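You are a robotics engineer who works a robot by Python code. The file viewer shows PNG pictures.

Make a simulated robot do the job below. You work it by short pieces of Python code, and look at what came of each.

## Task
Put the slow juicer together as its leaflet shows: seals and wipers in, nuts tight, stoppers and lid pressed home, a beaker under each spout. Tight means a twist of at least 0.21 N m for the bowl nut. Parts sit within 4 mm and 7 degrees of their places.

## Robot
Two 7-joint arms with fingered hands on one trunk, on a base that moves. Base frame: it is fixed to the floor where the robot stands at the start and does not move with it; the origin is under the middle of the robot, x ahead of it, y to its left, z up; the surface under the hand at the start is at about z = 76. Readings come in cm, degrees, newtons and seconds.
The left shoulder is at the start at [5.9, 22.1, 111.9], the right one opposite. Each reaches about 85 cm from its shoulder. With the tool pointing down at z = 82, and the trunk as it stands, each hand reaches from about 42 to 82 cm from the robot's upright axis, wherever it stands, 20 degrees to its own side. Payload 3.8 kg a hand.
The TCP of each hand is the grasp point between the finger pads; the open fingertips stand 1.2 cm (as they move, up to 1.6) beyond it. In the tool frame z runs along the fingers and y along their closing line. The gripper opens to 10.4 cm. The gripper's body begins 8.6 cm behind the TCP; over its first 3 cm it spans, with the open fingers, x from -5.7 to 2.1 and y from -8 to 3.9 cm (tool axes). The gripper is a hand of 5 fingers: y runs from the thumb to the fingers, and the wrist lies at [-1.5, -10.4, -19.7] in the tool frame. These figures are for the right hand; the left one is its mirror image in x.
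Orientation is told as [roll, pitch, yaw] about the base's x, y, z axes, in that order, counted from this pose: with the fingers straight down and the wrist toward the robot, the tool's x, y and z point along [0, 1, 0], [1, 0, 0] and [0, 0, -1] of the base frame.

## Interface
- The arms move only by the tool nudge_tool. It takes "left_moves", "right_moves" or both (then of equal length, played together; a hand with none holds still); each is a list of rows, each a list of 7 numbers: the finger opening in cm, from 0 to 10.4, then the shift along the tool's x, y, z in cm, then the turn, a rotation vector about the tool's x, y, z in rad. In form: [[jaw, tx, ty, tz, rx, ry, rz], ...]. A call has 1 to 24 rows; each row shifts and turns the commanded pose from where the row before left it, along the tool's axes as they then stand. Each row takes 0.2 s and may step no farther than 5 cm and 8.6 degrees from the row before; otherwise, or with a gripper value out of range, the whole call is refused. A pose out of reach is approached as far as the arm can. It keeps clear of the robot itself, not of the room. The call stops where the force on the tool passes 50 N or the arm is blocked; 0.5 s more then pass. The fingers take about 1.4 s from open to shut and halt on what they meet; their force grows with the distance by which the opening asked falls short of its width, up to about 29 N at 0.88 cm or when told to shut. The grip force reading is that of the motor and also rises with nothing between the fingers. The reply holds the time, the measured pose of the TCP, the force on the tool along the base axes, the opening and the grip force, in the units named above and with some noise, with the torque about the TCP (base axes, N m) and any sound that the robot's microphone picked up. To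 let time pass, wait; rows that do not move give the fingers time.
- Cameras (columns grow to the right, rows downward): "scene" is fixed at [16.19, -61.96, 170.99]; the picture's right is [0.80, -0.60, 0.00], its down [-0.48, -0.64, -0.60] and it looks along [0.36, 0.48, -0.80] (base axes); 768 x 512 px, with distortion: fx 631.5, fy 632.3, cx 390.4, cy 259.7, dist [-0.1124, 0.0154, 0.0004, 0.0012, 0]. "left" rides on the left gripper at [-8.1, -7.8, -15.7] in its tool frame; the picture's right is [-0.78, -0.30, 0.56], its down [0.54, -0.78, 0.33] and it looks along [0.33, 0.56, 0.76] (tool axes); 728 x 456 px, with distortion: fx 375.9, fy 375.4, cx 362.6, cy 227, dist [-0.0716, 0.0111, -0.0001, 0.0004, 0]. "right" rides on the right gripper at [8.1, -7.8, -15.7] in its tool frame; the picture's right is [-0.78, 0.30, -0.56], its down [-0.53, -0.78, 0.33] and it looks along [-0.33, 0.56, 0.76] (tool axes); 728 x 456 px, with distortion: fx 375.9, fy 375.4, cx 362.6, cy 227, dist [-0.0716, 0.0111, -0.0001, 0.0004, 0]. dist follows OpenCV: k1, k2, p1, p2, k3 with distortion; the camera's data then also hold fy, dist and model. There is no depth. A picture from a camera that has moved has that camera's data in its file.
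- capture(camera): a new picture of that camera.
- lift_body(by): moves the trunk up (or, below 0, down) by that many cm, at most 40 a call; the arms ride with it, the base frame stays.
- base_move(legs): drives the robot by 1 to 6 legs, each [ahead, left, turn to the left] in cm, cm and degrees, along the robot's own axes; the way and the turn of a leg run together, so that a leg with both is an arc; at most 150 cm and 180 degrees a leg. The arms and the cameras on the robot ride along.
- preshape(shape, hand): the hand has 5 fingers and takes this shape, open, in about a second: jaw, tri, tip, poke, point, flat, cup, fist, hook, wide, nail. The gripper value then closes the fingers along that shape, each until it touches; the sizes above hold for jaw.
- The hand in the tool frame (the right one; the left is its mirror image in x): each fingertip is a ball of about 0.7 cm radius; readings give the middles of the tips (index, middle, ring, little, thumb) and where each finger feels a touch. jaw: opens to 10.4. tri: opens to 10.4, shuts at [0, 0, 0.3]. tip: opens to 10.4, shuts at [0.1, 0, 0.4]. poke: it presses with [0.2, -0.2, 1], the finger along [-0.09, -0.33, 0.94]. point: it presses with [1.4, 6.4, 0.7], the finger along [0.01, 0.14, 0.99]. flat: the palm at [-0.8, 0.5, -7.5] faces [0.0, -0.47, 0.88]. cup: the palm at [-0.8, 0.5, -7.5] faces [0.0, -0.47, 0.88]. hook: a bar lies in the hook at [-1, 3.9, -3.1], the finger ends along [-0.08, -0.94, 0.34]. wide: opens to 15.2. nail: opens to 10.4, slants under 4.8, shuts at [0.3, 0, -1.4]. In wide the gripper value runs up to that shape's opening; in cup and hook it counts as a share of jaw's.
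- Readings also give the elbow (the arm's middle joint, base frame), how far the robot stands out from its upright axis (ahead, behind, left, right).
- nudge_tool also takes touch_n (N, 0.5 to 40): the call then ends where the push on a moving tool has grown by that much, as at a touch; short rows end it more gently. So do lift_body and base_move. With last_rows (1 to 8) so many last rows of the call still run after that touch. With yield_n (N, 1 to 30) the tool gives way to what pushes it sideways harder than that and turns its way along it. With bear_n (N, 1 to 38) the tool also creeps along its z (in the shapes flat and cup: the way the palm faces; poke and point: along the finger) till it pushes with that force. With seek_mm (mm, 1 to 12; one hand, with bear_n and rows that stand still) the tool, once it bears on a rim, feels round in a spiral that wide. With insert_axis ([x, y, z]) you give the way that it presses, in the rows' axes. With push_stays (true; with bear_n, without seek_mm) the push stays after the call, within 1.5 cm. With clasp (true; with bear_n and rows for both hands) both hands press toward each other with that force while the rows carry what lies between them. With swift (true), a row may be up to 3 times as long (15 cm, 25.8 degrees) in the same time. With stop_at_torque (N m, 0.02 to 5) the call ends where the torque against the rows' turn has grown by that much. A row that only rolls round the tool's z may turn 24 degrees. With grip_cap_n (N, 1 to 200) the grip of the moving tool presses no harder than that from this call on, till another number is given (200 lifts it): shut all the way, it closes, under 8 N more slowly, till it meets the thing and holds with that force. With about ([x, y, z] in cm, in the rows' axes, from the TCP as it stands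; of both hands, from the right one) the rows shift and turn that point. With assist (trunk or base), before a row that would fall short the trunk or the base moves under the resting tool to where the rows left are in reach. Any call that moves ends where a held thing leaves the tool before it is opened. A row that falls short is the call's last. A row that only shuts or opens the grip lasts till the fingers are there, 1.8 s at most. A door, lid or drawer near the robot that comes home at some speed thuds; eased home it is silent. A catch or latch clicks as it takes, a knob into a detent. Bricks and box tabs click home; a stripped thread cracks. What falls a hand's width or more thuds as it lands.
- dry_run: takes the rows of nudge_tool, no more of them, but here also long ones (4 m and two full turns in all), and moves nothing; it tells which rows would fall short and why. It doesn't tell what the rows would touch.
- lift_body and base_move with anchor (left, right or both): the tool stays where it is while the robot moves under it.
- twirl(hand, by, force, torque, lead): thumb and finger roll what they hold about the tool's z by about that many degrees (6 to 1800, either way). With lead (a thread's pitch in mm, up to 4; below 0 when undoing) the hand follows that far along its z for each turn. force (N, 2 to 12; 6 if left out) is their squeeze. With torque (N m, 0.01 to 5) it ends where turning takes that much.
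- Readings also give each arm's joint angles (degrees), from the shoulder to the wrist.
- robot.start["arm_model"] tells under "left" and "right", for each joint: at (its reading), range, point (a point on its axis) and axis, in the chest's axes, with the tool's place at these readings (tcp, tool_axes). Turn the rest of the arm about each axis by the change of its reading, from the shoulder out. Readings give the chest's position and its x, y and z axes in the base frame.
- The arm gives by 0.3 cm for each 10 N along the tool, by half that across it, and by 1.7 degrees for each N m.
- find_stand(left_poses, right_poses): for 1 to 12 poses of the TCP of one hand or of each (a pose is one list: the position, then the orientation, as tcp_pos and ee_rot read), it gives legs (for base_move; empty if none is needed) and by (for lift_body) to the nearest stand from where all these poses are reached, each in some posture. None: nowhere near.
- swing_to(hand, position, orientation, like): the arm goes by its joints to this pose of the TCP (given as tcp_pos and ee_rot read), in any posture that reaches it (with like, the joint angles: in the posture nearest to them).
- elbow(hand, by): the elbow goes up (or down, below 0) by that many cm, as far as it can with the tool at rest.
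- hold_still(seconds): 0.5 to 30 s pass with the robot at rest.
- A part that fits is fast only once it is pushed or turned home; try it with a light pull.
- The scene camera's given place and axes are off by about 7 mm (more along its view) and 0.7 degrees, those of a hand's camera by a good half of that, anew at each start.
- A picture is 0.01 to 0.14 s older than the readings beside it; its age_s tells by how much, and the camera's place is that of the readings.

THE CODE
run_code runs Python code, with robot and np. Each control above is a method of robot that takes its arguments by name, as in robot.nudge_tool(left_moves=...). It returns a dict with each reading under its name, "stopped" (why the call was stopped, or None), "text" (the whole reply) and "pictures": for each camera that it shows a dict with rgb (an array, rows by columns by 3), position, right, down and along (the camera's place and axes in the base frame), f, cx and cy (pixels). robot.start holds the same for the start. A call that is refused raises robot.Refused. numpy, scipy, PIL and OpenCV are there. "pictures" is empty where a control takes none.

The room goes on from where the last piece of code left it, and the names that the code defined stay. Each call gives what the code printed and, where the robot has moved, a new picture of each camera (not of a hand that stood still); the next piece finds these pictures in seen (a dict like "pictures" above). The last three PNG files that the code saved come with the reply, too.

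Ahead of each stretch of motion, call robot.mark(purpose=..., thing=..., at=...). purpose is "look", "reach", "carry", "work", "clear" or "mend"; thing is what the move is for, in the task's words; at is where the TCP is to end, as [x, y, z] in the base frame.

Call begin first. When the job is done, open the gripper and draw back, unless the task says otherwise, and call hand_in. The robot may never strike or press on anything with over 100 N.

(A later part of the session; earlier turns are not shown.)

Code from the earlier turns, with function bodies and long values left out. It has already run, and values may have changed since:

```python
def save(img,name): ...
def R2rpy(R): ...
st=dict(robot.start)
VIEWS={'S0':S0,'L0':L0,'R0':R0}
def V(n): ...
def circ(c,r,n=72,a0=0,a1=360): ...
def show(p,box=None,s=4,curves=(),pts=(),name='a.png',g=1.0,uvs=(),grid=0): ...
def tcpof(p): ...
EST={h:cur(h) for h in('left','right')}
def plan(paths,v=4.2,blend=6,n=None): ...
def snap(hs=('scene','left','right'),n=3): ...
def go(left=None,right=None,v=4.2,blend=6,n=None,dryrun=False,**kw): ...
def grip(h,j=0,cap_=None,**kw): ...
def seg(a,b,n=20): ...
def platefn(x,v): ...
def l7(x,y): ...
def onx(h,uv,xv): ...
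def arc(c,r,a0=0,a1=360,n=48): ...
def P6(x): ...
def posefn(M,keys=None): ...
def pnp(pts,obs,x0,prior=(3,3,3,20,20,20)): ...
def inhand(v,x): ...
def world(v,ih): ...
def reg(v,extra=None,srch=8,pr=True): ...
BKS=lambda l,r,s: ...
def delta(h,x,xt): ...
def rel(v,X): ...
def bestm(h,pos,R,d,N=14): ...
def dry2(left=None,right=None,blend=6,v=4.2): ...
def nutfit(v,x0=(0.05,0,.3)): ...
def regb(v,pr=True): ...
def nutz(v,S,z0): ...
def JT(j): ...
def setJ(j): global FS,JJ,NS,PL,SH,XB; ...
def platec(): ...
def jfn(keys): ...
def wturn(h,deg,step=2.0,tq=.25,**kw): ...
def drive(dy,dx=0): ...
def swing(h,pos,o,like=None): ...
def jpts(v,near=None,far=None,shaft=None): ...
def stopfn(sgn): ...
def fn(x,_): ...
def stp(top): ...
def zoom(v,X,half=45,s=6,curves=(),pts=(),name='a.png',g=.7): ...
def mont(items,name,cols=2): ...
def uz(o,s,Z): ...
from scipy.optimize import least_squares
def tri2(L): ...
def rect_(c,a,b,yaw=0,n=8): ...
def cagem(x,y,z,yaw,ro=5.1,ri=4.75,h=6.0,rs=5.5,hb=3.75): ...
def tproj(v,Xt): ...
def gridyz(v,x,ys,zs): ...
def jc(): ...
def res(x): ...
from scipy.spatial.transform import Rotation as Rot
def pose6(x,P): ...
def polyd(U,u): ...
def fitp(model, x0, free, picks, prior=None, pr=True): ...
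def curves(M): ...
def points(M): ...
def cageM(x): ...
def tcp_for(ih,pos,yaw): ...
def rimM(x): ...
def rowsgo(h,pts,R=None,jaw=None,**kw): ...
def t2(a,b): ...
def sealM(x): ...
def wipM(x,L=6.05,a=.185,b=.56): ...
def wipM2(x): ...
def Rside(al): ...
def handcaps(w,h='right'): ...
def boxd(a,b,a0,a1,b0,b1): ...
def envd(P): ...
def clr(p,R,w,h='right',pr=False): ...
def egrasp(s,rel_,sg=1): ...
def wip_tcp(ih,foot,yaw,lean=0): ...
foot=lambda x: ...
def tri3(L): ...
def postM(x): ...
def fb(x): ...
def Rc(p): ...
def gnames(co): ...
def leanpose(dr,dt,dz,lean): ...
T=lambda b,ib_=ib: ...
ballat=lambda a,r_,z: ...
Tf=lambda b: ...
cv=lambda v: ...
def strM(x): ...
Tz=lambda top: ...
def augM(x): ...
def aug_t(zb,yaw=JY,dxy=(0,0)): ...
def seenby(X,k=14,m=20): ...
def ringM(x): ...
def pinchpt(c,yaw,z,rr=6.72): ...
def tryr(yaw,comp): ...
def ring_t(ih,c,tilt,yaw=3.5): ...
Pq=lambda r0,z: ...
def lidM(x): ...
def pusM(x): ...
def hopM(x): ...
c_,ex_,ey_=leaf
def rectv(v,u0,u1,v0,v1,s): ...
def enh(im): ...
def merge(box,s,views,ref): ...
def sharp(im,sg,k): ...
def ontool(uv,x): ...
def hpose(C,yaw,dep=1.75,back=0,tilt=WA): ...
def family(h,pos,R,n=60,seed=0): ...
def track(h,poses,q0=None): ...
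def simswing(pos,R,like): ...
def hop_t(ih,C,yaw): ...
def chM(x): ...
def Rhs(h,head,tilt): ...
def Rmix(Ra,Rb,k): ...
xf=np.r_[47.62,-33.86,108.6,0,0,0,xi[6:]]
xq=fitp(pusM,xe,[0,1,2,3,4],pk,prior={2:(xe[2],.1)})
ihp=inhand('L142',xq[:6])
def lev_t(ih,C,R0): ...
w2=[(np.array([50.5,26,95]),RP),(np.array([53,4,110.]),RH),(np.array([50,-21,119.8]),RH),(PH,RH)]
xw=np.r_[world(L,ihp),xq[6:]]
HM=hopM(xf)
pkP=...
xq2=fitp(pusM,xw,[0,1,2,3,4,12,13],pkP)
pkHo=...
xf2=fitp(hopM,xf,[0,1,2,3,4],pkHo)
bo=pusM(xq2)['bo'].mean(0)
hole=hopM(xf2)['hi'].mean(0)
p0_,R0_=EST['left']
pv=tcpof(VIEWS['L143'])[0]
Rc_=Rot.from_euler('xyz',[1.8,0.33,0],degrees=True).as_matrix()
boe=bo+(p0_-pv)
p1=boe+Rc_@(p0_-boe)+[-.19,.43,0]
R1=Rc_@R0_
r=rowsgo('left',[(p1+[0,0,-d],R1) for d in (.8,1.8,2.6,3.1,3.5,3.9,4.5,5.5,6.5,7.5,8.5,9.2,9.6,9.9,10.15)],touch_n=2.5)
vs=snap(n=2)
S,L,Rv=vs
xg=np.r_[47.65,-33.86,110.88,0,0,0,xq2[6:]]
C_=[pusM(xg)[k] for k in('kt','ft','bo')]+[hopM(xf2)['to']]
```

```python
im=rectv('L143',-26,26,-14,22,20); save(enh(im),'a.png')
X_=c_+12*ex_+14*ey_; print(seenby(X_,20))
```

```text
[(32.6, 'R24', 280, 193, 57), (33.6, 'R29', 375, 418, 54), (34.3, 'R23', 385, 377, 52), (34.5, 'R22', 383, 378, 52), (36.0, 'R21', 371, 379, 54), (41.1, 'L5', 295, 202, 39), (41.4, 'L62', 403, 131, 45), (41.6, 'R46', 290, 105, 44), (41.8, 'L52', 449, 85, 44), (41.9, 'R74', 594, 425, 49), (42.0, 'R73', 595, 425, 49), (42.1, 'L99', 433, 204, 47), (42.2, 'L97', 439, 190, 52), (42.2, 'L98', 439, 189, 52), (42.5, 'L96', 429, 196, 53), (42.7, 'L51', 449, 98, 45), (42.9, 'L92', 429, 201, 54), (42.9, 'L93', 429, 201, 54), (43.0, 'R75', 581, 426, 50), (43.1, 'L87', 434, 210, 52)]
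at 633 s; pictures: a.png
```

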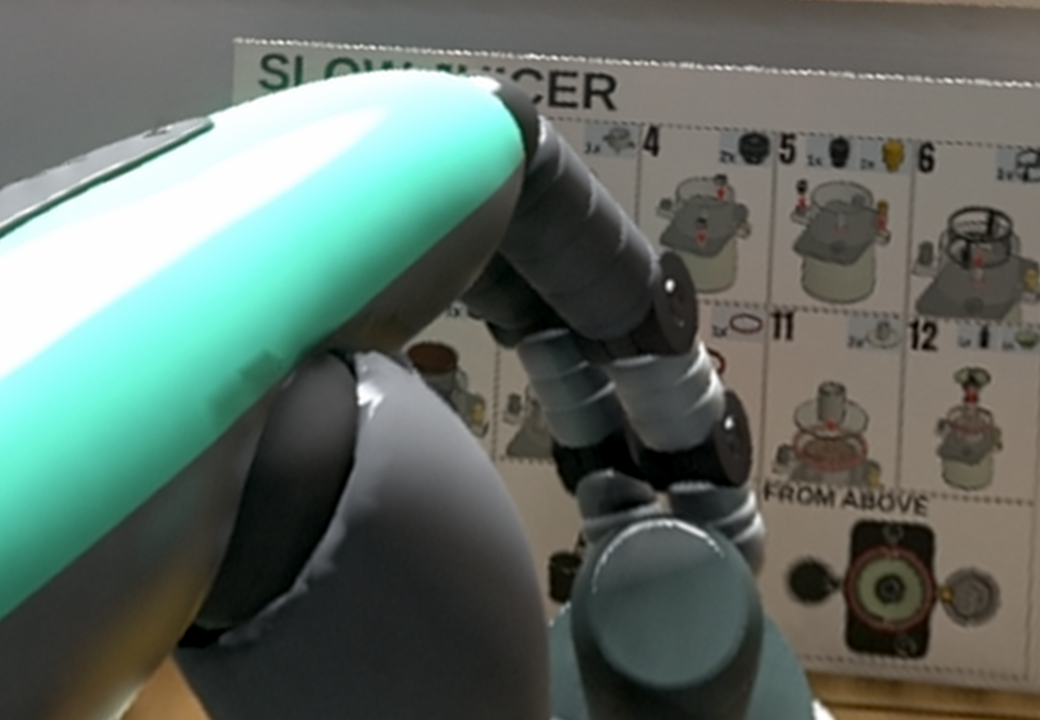

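```python
X_=c_+18.5*ex_+15.5*ey_; sb=seenby(X_,30); print(sb)
vv=[t[1] for t in sb]
im=merge((12,25.5,11,20),90,vv+['L143'],sb[0][1]); save(enh(im),'a.png')
X_=c_-10*ex_+13*ey_; sb2=seenby(X_,24); print(sb2)
im2=merge((-18,12,7,19),45,[t[1] for t in sb2],sb2[0][1]); save(enh(im2),'b.png')
```

```text
[(36.4, 'R24', 340, 207, 52), (42.4, 'L62', 457, 96, 46), (42.9, 'L5', 329, 154, 39), (43.3, 'L98', 488, 152, 53), (43.4, 'L97', 489, 153, 53), (43.4, 'L99', 483, 170, 48), (43.8, 'R46', 336, 142, 44), (43.9, 'L96', 479, 162, 54), (44.1, 'L92', 478, 166, 54), (44.1, 'L93', 478, 166, 54), (44.3, 'L87', 484, 176, 53), (44.4, 'L85', 485, 182, 54), (44.4, 'L91', 480, 166, 54), (44.5, 'L52', 499, 45, 42), (44.5, 'L88', 482, 176, 53), (44.6, 'L86', 486, 177, 53), (44.7, 'L89', 478, 169, 55), (44.7, 'L90', 479, 169, 55), (45.0, 'L94', 465, 179, 55), (45.4, 'L51', 498, 60, 44), (45.5, 'R45', 326, 149, 46), (45.9, 'L50', 497, 67, 45), (46.3, 'L101', 422, 130, 47), (46.4, 'L125', 389, 218, 50), (46.8, 'L121', 414, 227, 53), (46.8, 'L14', 369, 166, 44), (46.8, 'L4', 354, 175, 44), (47.0, 'L123', 390, 217, 50), (47.1, 'L122', 384, 210, 49), (47.2, 'L6', 361, 178, 45)]
['R24', 'L89', 'L90', 'L94', 'L143']
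[(40.9, 'L52', 310, 243, 43), (41.1, 'R29', 416, 197, 39), (41.4, 'R28', 443, 250, 39), (41.5, 'R23', 393, 161, 39), (41.6, 'R22', 392, 162, 39), (42.1, 'L51', 315, 252, 45), (42.7, 'R44', 195, 170, 59), (42.8, 'R21', 382, 170, 41), (42.8, 'R27', 429, 260, 41), (42.9, 'L50', 318, 256, 45), (43.2, 'L5', 207, 400, 35), (43.7, 'R79', 685, 203, 45), (43.9, 'R78', 691, 200, 45), (44.7, 'L18', 130, 130, 14), (44.7, 'R77', 691, 213, 46), (44.9, 'L17', 134, 133, 15), (45.0, 'R20', 640, 229, 14), (46.0, 'R74', 538, 208, 42), (46.1, 'L62', 262, 261, 38), (46.1, 'R73', 538, 208, 42), (46.2, 'L94', 270, 331, 48), (46.2, 'L99', 295, 336, 40), (46.5, 'L74', 385, 308, 57), (46.5, 'L78', 384, 308, 57)]
['L52']
at 633 s; pictures: a.png, b.png
```

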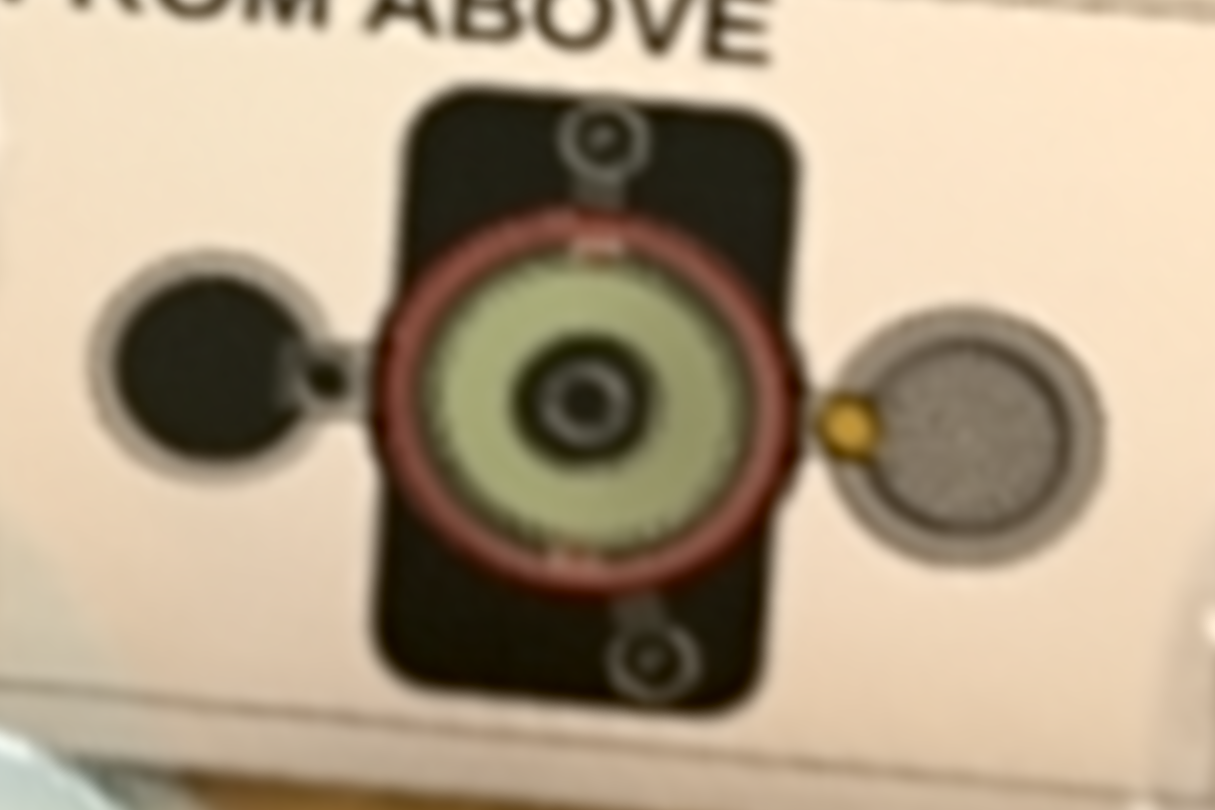

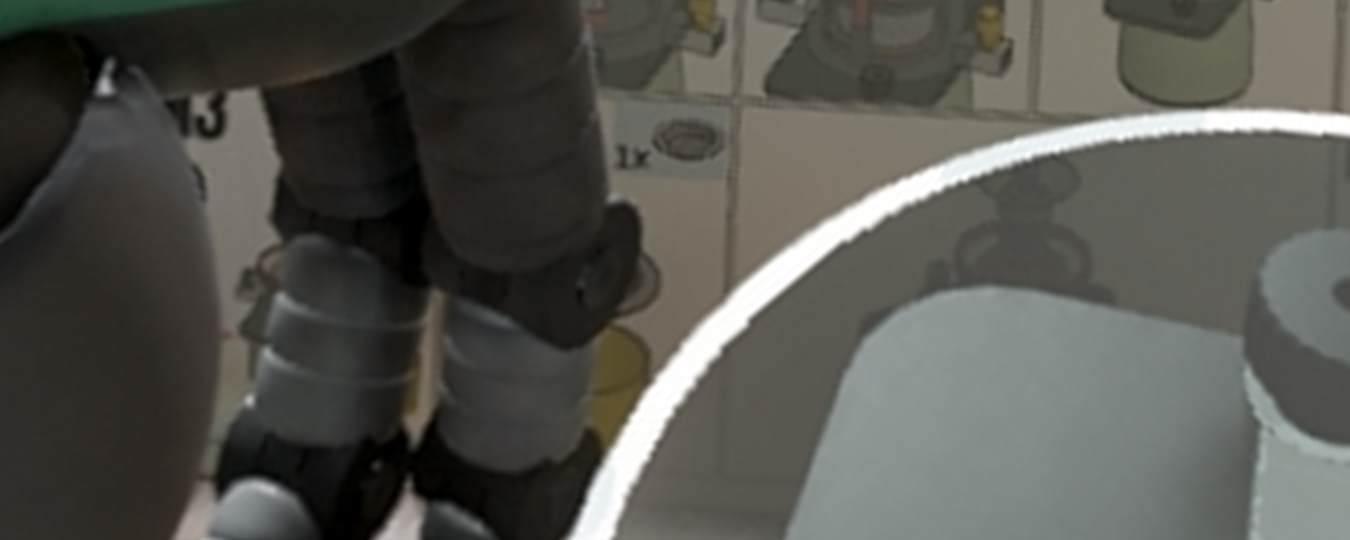

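```python
from scipy.ndimage import map_coordinates, gaussian_filter
def ellfit(g,c,r0,r1,sign,a0=0,a1=360,asp=.94):
    P=[]
    for a in np.radians(np.arange(a0,a1,5)):
        rr=np.arange(r0,r1,.5); xs=c[0]+rr*np.cos(a); ys=c[1]+rr*np.sin(a)*asp
        pr_=map_coordinates(g,[ys,xs],order=1); d=np.gradient(pr_)*sign; k=d.argmax(); P.append((xs[k],ys[k]))
    P=np.array(P); s=least_squares(lambda y:np.hypot(P[:,0]-y[0],(P[:,1]-y[1])/asp)-y[2],[*c,(r0+r1)/2],loss='soft_l1'); return s.x.round(1)
g=gaussian_filter(im.mean(2),2); yb=gaussian_filter(im[...,0]-im[...,2],2)
E=dict(dark=ellfit(g,(210,367),112,140,1,30,330),darkin=ellfit(g,(210,367),80,108,1,40,320),sieve=ellfit(g,(967,436),125,155,1,-140,140),hop=ellfit(g,(585,402),55,95,1),ys=ellfit(yb,(848,428),12,45,-1),ds=ellfit(g,(327,378),8,40,1))
print(E)
c=E['hop'][:2]; d=lambda k:np.linalg.norm(E[k][:2]-c)
# projective along the axis: u=a*x/(1+b*x)
u1,u2=-d('ds'),d('ys'); A=np.array([[-9.19,9.19*u1],[9.19,-9.19*u2]]); a,b=np.linalg.solve(A,[u1,u2])
for k,sg in(('dark',-1),('darkin',-1),('sieve',1)): u=sg*d(k); print(k,round(u/(a-b*u),2),round(u/a,2),round(E[k][2]/a,2),np.degrees(np.arctan2(*(sg*(E[k][:2]-c))[::-1])).round(1))
print(np.degrees(np.arctan2(*(E['ys'][:2]-E['ds'][:2])[::-1])))
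```

```text
{'dark': array([208.8, 364.1, 123.4]), 'darkin': array([213.7, 368.5, 100.4]), 'sieve': array([965.2, 437.8, 141.2]), 'hop': array([582.6, 400.7,  72.8]), 'ys': array([848.7, 427.1,  22.1]), 'ds': array([328.1, 379.3,  21.1])}
dark -13.66 -13.21 4.34 5.6
darkin -13.46 -13.03 3.53 5.0
sieve 13.08 13.52 4.97 5.5
5.246025259378381
at 633 s; pictures: none, as the robot has not moved
```

```python
def cupM(x):
    ro,ri,h,rb=x[6:10]; z=lambda k:np.array([0,0,k]); M=dict(to=circ(z(0),ro,n=145),ti=circ(z(0),ri,n=145),bo=circ(z(-h),rb,n=145))
    return {k:pose6(x,m) for k,m in M.items()}
xd=np.array([61.84,-1.46,86.35,0,0,0,4.34,4.15,9.85,3.6]); xy_=np.r_[72.75,-1.41,xd[2:]]
cv_=[cupM(xd)['to'],cupM(xd)['bo'],cupM(xy_)['to'],cupM(xy_)['bo'],circ([50.77,-2.02,77.6],4.8)]
show(V('L142'),box=(500,0,728,290),s=4,curves=cv_,name='a.png',g=.6)
show(V('S142'),box=(305,150,475,300),s=7,curves=cv_,name='b.png',g=.6)
show(V('L143'),box=(280,340,510,440),s=5,curves=[circ([48.91,-24.71,95.1],1.2),circ([46.34,-42.91,94.96],1.2)],name='c.png',g=.9)
```

```text
at 633 s; pictures: a.png, b.png, c.png
```

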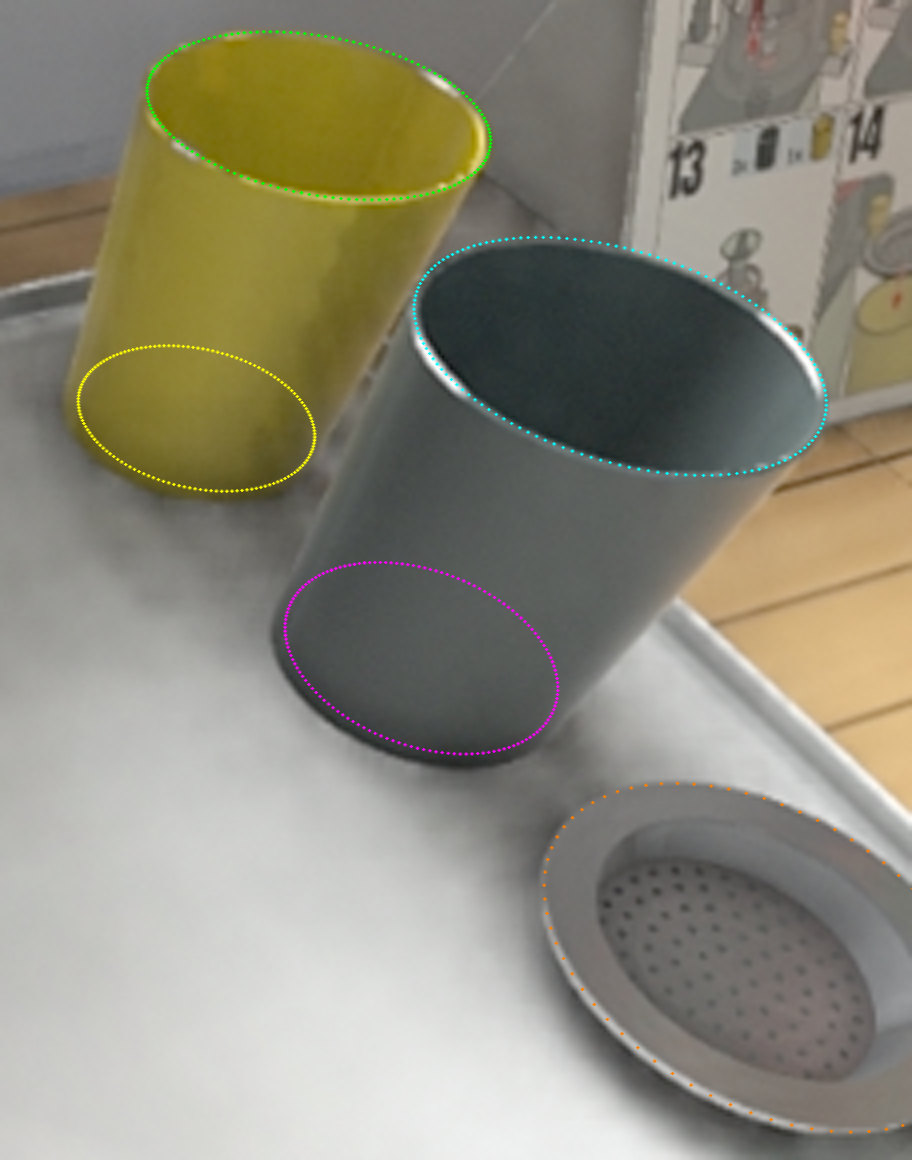

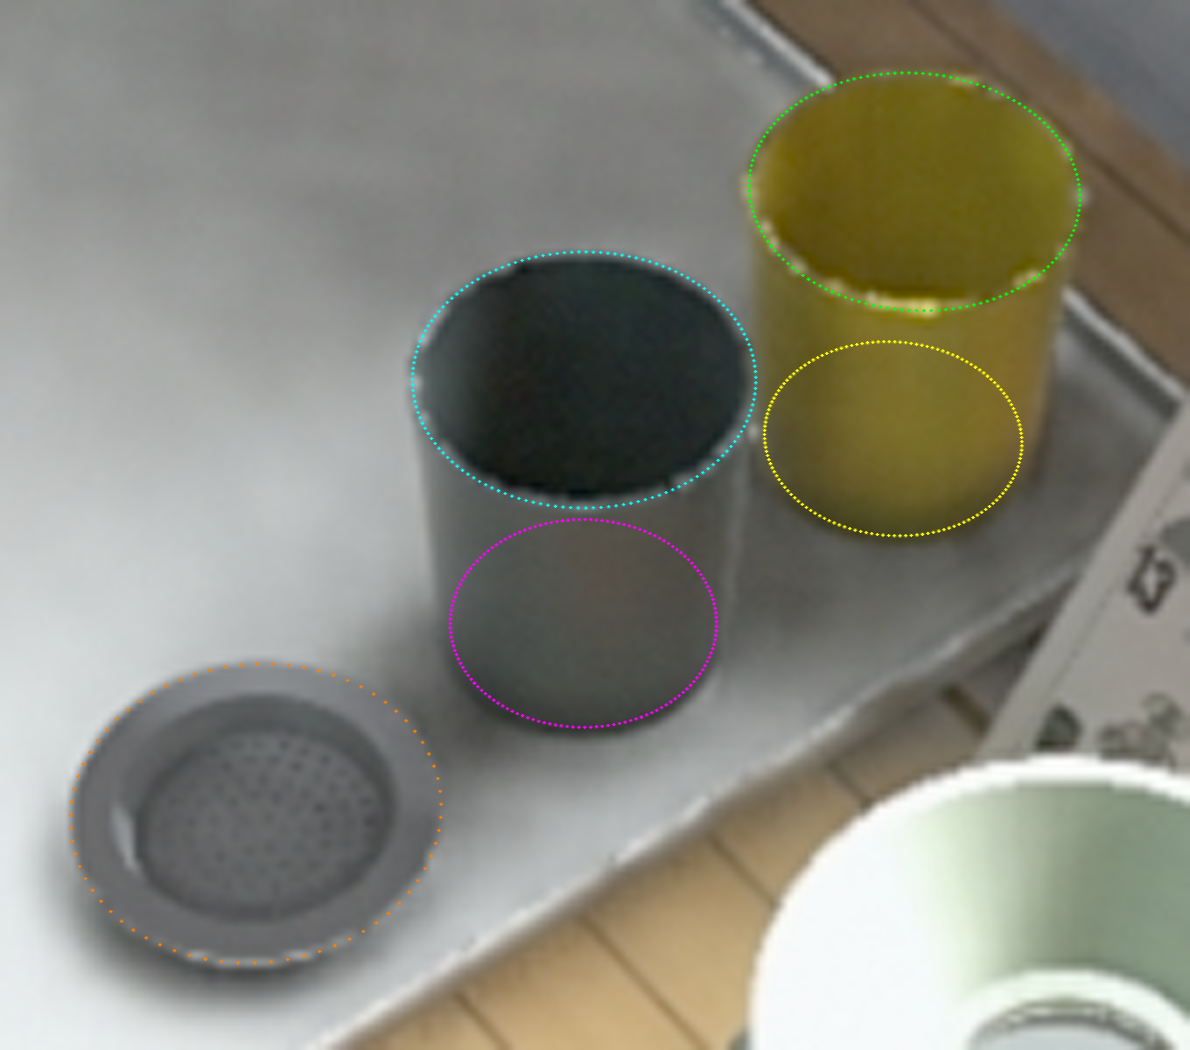

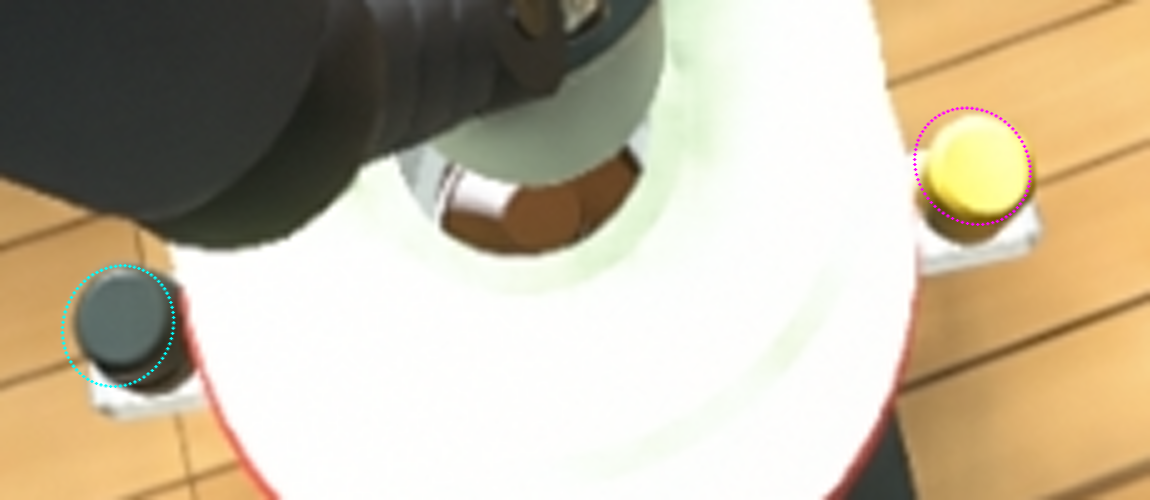

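```python
xd[9]=xy_[9]=3.95
SC=np.array([47.63,-33.85]); sa_=np.array([np.cos(np.radians(82)),np.sin(np.radians(82))])
TD=SC+13.3*sa_; TY=SC-13.3*sa_; print(TD,TY)
RB=Rhs('left',-42,18); GB=np.array([61.84,-1.46,86.35-1.6])-RB[:,2]*.3; PB=GB-RB[:,2]*4.8
p0_,R0_=EST['left']
wp=[(p0_-R0_[:,2]*2+[0,0,2.5],R0_,3.6),(np.array([51,-20,111.]),Rmix(R0_,RB,.35),7.),(PB+[-1,0,6],RB,10.4),(PB,RB,10.4)]
dry2(left=wp,blend=3)
RD=Rhs('left',-90,18); GD=np.r_[TD,85.7-1.6]-RD[:,2]*.3
dry2(left=wp+[(GB,RB),(GB+[0,0,3],RB),(np.array([52,-13,87]),RD),(GD+[0,0,1.5],RD),(GD,RD)],blend=2)
PP=plan({'left':wp+[(GB,RB),(GB+[0,0,3],RB),(np.array([52,-13,87]),RD),(GD+[0,0,1.5],RD),(GD,RD)]},2.,3)['left']; TT=track('left',[(a,b) for a,b,c in PP]); print([t[0].round(0).astype(int).tolist() for t in TT[::5]],TT[-1][0].round())
```

```text
[ 49.48 -20.68] [ 45.78 -47.02]
14 ['every row is in reach']
25 ['every row is in reach']
[[121, -3, -89, 81, 74, -68, 102], [124, 6, -89, 89, 76, -74, 105], [123, 16, -93, 98, 74, -79, 113], [120, 23, -100, 102, 68, -81, 121], [117, 27, -106, 100, 63, -82, 126], [109, 26, -112, 94, 56, -77, 131], [108, 24, -113, 93, 55, -74, 129], [108, 26, -113, 101, 51, -66, 122], [109, 26, -114, 106, 50, -57, 112], [106, 17, -112, 103, 49, -56, 112]] [ 104.   12. -113.  100.   47.  -57.  115.]
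at 633 s; pictures: scene
```

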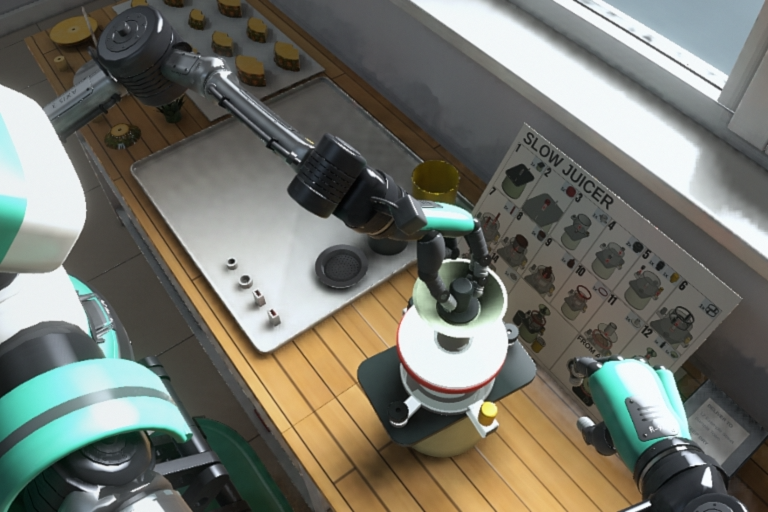

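```python
robot.mark(purpose='clear',thing='pusher',at=[float(v) for v in wp[0][0]])
rowsgo('left',[(p0_,R0_,3.7)])
rowsgo('left',[p0_+(wp[0][0]-p0_)*k for k in (.2,.55,1.)])
robot.mark(purpose='reach',thing='dark beaker',at=[float(v) for v in GB])
go(left=[(np.array([49.5,-25,114.]),Rmix(R0_,RB,.2),5.5),(np.array([55,-10,104.]),Rmix(R0_,RB,.7),9.5),(PB+[-.7,.3,4],RB,10.4),(PB,RB,10.4)],blend=4,v=3.6)
vs=snap(); S,L,Rv=vs
print(zoom(Rv,xg[:3]+[0,0,-4],half=90,s=6,name='b.png',curves=C_))
print(zoom(L,xd[:3]+[0,0,-2],half=150,s=3.5,name='a.png',g=.55,curves=[cupM(xd)['to'],cupM(xd)['bo'],cupM(xy_)['to']]))
print(st['left_fingertips'])
```

```text
left tcp [47.76, -33.78, 109.21] [-27.3, 0.5, 0.2] F [0.1, 0.5, 0.4] T [-0.01, -0.04, 0.01] open 3.55 grip 0.1 q [120.1, -3.4, -89.8, 82.3, 73.1, -67.5, 102.9] est [ 47.8  -33.84 109.23] [-27.25   0.56   0.27]
  > left_mean force: [0.13, 0.11, 0.1]
  > right_mean force: [0.12, -0.08, 0.02]
  > left joints allow a turn about the tool's z of: [130.0, -50.0]
  > stops so far: 1
left tcp [47.88, -32.79, 113.56] [-27.3, 0.6, 0.2] F [-0.2, -0.2, -0.8] T [-0.01, -0.03, 0.02] open 3.55 grip 0.1 q [122.5, -2.1, -85.6, 80.5, 76.4, -71.0, 98.6] est [ 47.84 -32.86 113.58] [-27.26   0.53   0.27]
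  > left joints allow a turn about the tool's z of: [130.0, -50.0]
  > stops so far: 1
left tcp [60.85, -0.51, 89.53] [-17.9, -0.2, 47.5] F [-0.3, -0.4, -0.2] T [0.02, 0.06, 0.03] open 10.16 grip 0.1 q [108.9, 26.6, -111.6, 95.1, 56.0, -77.2, 130.5] est [60.73 -0.43 89.56] [-17.95  -0.07  47.83]
  > left joints allow a turn about the tool's z of: [100.0, -80.0]
  > stops so far: 1
views ['S145', 'L145', 'R145']
(158, 43)
(262, 164)
[[-0.89, 5.81, 0.34], [0.84, 5.82, 0.27], [2.44, -0.73, -5.46], [3.74, -0.87, -6.05], [0.0, -6.01, 0.18]]
at 640 s; pictures: scene, left, b.png, a.png
```

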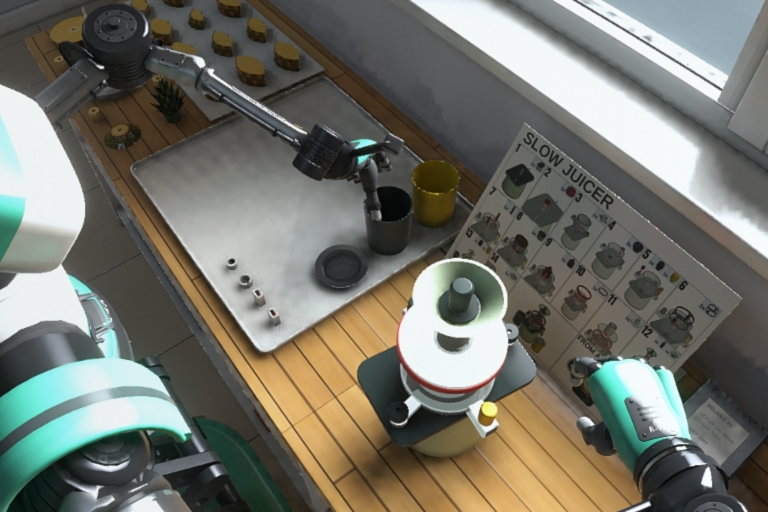

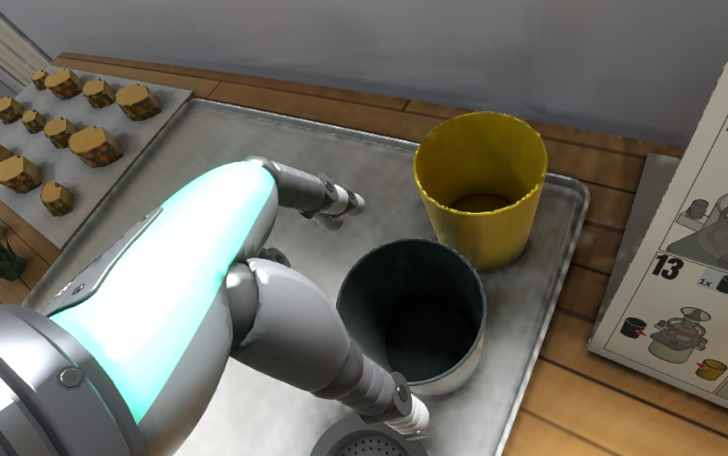

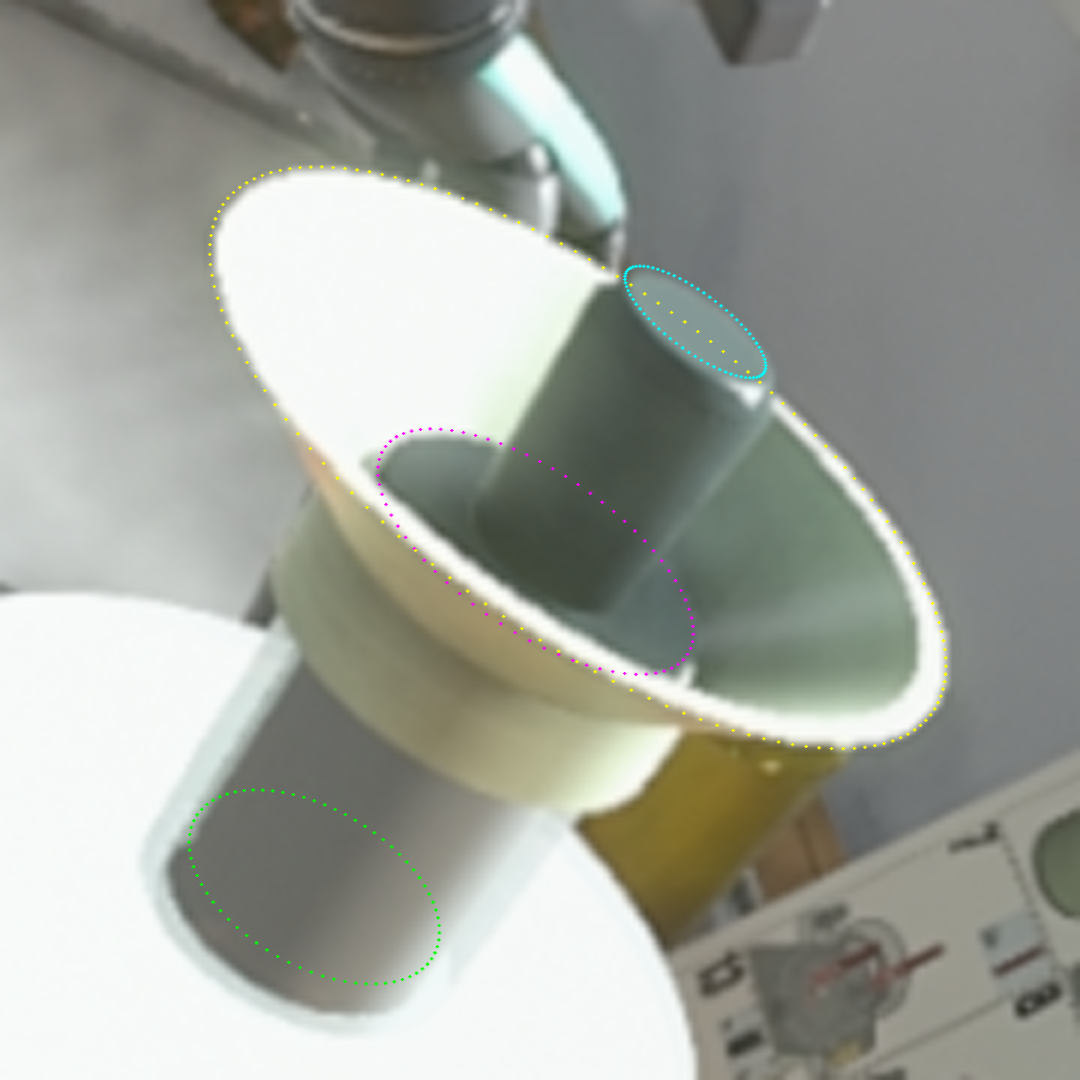

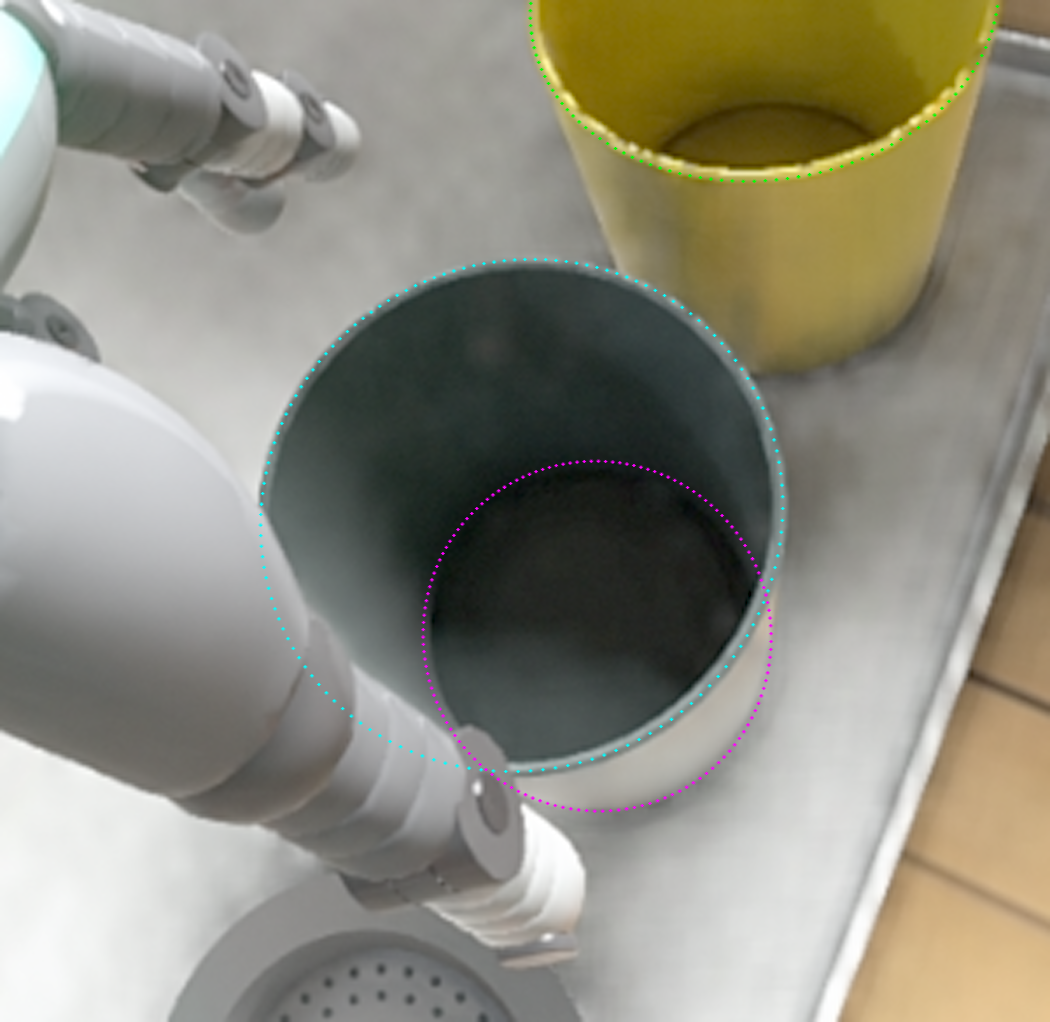

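```python
GB=rel('L145',[61.84,-1.46,86.35-1.6])-RB[:,2]*.3; print(GB)
rowsgo('left',[(GB-RB[:,2]*d,RB,10.4) for d in (3.6,2.2,1.0,.3,0)])
r=grip('left',0,10); print(r.get('left_touch'))
robot.mark(purpose='carry',thing='dark beaker',at=[float(v) for v in GD])
r=rowsgo('left',[GB+[-.1*d,0,d] for d in (.5,1.6,3.0)]); print(r.get('left_touch'),r['left_fingertips'])
vs=snap(('scene','left'),n=1); S,L=vs
xe=xd.copy(); xe[2]+=3.0; xe[0]-=.3
print(zoom(L,xe[:3]+[0,0,-2],half=150,s=3.5,name='a.png',g=.55,curves=[cupM(xe)['to'],cupM(xe)['bo']]))
print(zoom(S,xe[:3]+[0,0,-5],half=50,s=10,name='c.png',g=.55,curves=[cupM(xe)['to'],cupM(xe)['bo']]))
```

```text
[61.68 -1.41 85.09]
left tcp [61.6, -1.56, 84.93] [-17.8, -0.1, 47.9] F [-1.0, 0.4, 0.0] T [0.01, -0.01, 0.02] open 10.17 grip 0.0 q [103.8, 22.3, -113.5, 89.2, 52.8, -74.3, 133.0] est [61.67 -1.45 85.03] [-17.96  -0.02  48.  ]
  > left joints allow a turn about the tool's z of: [190.0, -100.0]
  > stops so far: 1
left tcp [61.6, -1.56, 84.95] [-17.9, -0.1, 48.0] F [0.5, -0.7, -0.1] T [0.02, -0.02, -0.03] open 9.32 grip 0.1 q [103.8, 22.3, -113.5, 89.2, 52.8, -74.4, 133.0] est [61.66 -1.48 85.  ] [-17.95  -0.04  48.01]
  > left_mean force: [0.09, 0.16, 0.16]
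  > right_mean force: [0.18, 0.15, 0.31]
  > left joints allow a turn about the tool's z of: [190.0, -100.0]
  > stops so far: 1
[[-0.89, 5.65, 0.32], [0.87, 4.91, 0.41], [2.44, -0.73, -5.46], [3.74, -0.87, -6.05], [0.01, -5.71, 0.21]]
None
left tcp [61.18, -1.32, 88.2] [-17.9, -0.1, 48.0] F [-0.3, -0.6, -0.9] T [0.0, 0.03, 0.03] open 9.05 grip 10.2 q [106.4, 24.0, -111.1, 91.8, 54.9, -77.1, 131.0] est [61.33 -1.4  88.12] [-17.93  -0.07  48.01]
  > left_touch: [[-0.87, 4.21, -1.03], [0.96, 4.23, 0.38], -, -, [-0.11, -4.28, -1.18]]
  > left joints allow a turn about the tool's z of: [210.0, -90.0]
  > stops so far: 1
[[-0.87, 4.21, -1.03], [0.96, 4.23, 0.38], None, None, [-0.11, -4.28, -1.18]] [[-0.88, 5.16, 0.46], [0.94, 4.73, 0.44], [2.43, -0.72, -6.11], [3.58, -0.8, -6.71], [-0.01, -5.05, 0.39]]
views ['S146', 'L146']
(224, 147)
(336, 161)
at 643 s; pictures: scene, left, a.png, c.png
```

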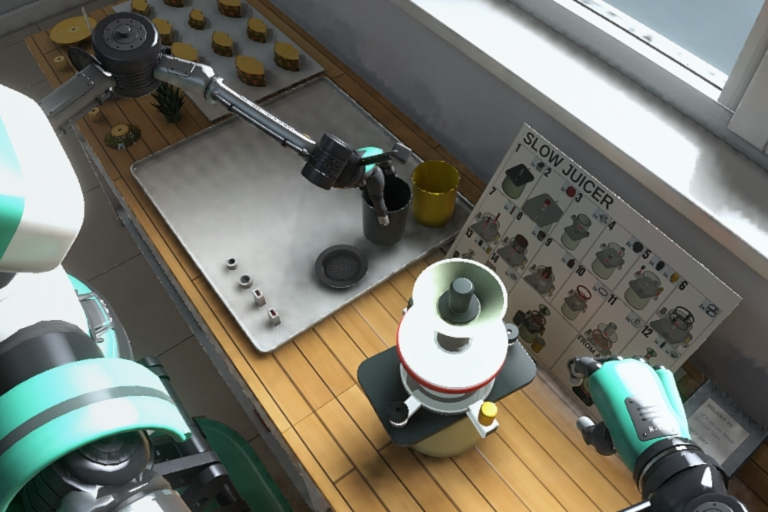

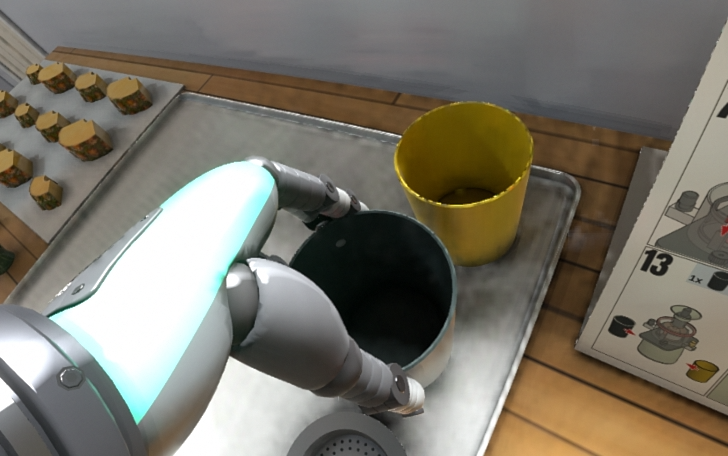

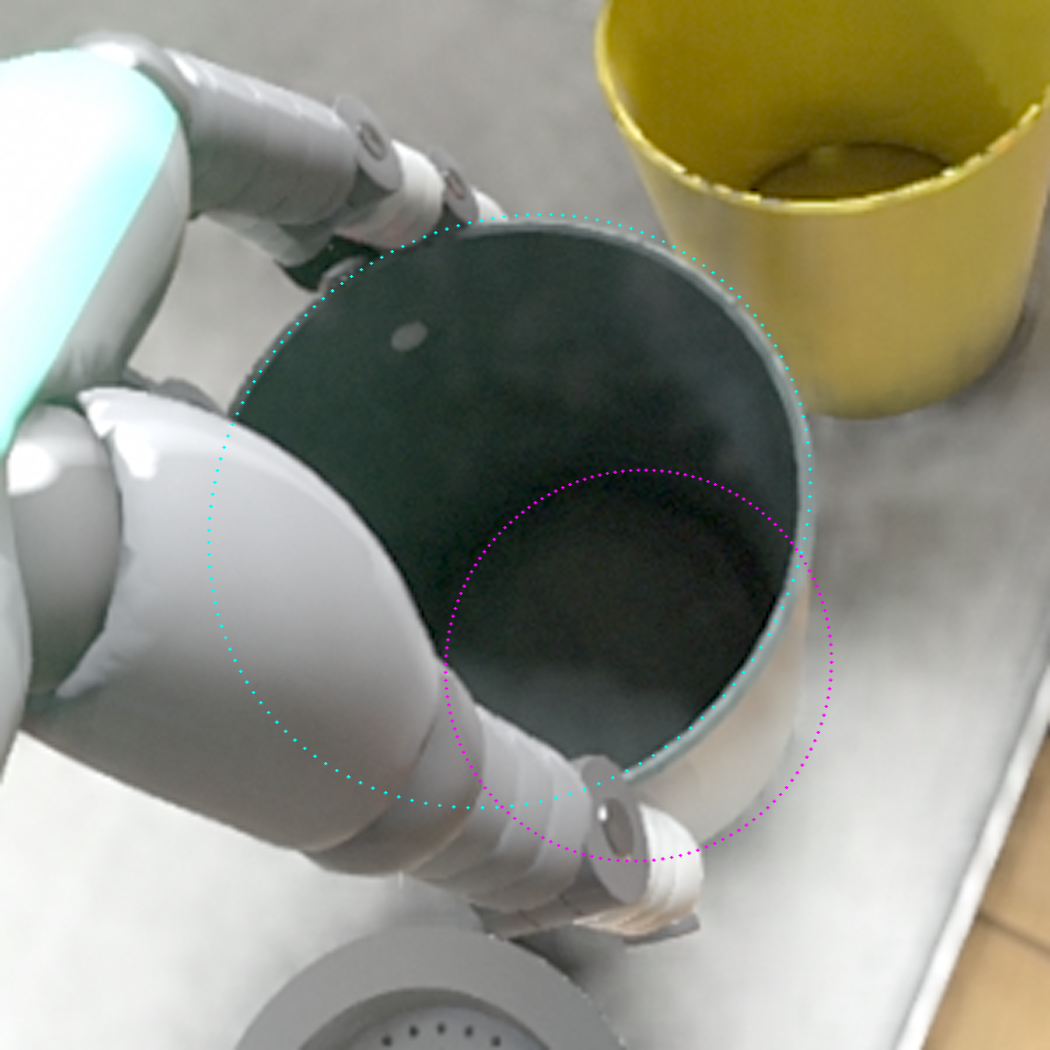

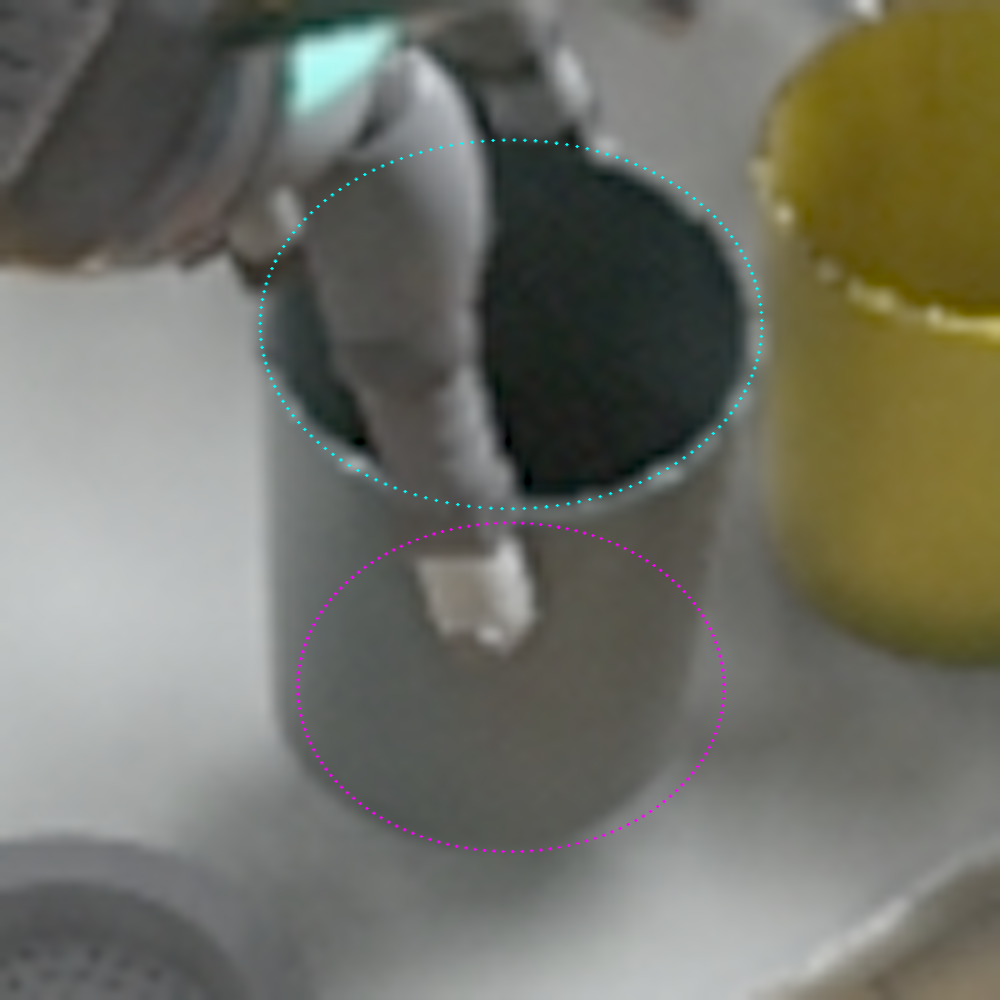

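```python
pk=[('L146',(224,147),3.5,dict(to=[(232,410),(290,325),(520,220),(620,228),(720,282),(790,375),(812,480),(800,590),(750,685),(680,752),(630,782)],bo=[(712,838),(760,795),(790,745)])),
  ('S146',(336,161),10,dict(to=[(258,330),(290,420),(350,468),(560,508),(670,482),(740,410),(756,320),(710,210),(620,155)],bo=[(280,730),(330,795),(410,840),(490,852),(580,828),(660,765)]))]
xb_=fitp(cupM,xe,[0,1,2,3,4],pk)
ihb=inhand('L146',xb_[:6])
GD,RD2=lev_t(ihb,np.r_[TD,85.7],RD); print(GD,R2rpy(RD2))
w2=[(np.array([57,-7,88.3]),Rmix(RB,RD2,.45)),(GD+[1.2,6.5,2.6],RD2),(GD+[.2,1.5,1.3],RD2),(GD+[0,0,.8],RD2)]
dry2(left=w2,v=2.4,blend=3)
```

```text
fit [61.46 -1.57 89.45  2.92  1.67  0.    4.34  4.15  9.85  3.95] rms 0.44 max 1.08
[ 49.48 -20.57  84.42] [-21.1    0.93  -0.03]
16 ['every row is in reach']
at 643 s; pictures: scene
```

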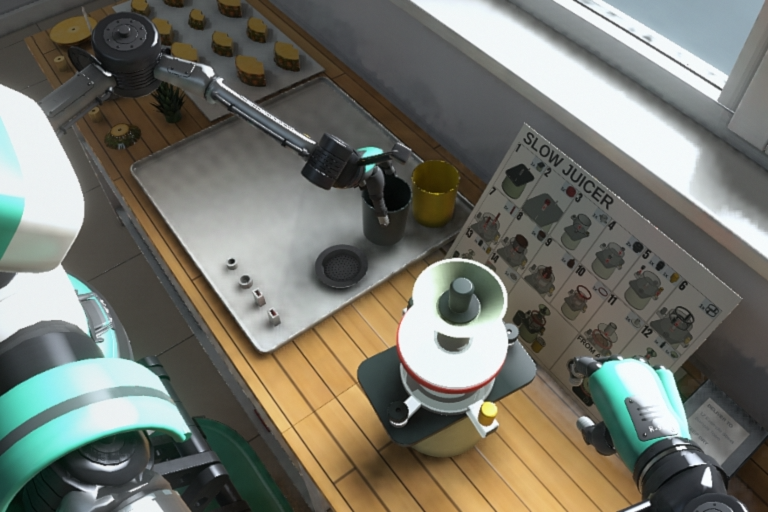

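```python
robot.mark(purpose='carry',thing='dark beaker',at=[float(v) for v in GD])
r=go(left=w2,v=2.4,blend=3); print(r.get('left_touch'))
vs=snap(('scene','left'),n=2); S,L=vs
reg(L)
xe=np.r_[world(L,ihb),xd[6:]]; print(xe.round(2))
print(zoom(L,xe[:3]+[0,-3,0],half=170,s=3,name='a.png',g=.55,curves=[cupM(xe)['to'],cupM(xe)['bo'],circ([48.91,-24.71,95.1],1.05)]))
print(zoom(S,xe[:3]+[0,0,-5],half=50,s=10,name='c.png',g=.55,curves=[cupM(xe)['to'],cupM(xe)['bo']]))
```

```text
left tcp [49.58, -20.52, 85.32] [-21.1, 0.8, -0.1] F [0.0, 0.2, -0.9] T [-0.04, -0.01, 0.01] open 9.21 grip 9.8 q [103.6, 14.7, -111.4, 101.7, 46.5, -54.9, 114.7] est [ 49.53 -20.56  85.23] [-21.1    0.89  -0.03]
  > left_touch: [[-0.9, 4.27, -0.94], [0.89, 4.22, 0.39], -, -, [-0.03, -4.29, -1.15]]
  > left joints allow a turn about the tool's z of: [170.0, -120.0]
  > stops so far: 1
[[-0.9, 4.27, -0.94], [0.89, 4.22, 0.39], None, None, [-0.03, -4.29, -1.15]]
views ['S147', 'L147']
L147 n 15 med 0.26 [-0.04  0.03 -0.1   0.03  0.05 -0.02]
[ 49.61 -20.65  86.5    0.04  -0.08 -48.01   4.34   4.15   9.85   3.95]
(252, 92)
(349, 278)
at 647 s; pictures: scene, left, a.png, c.png
```

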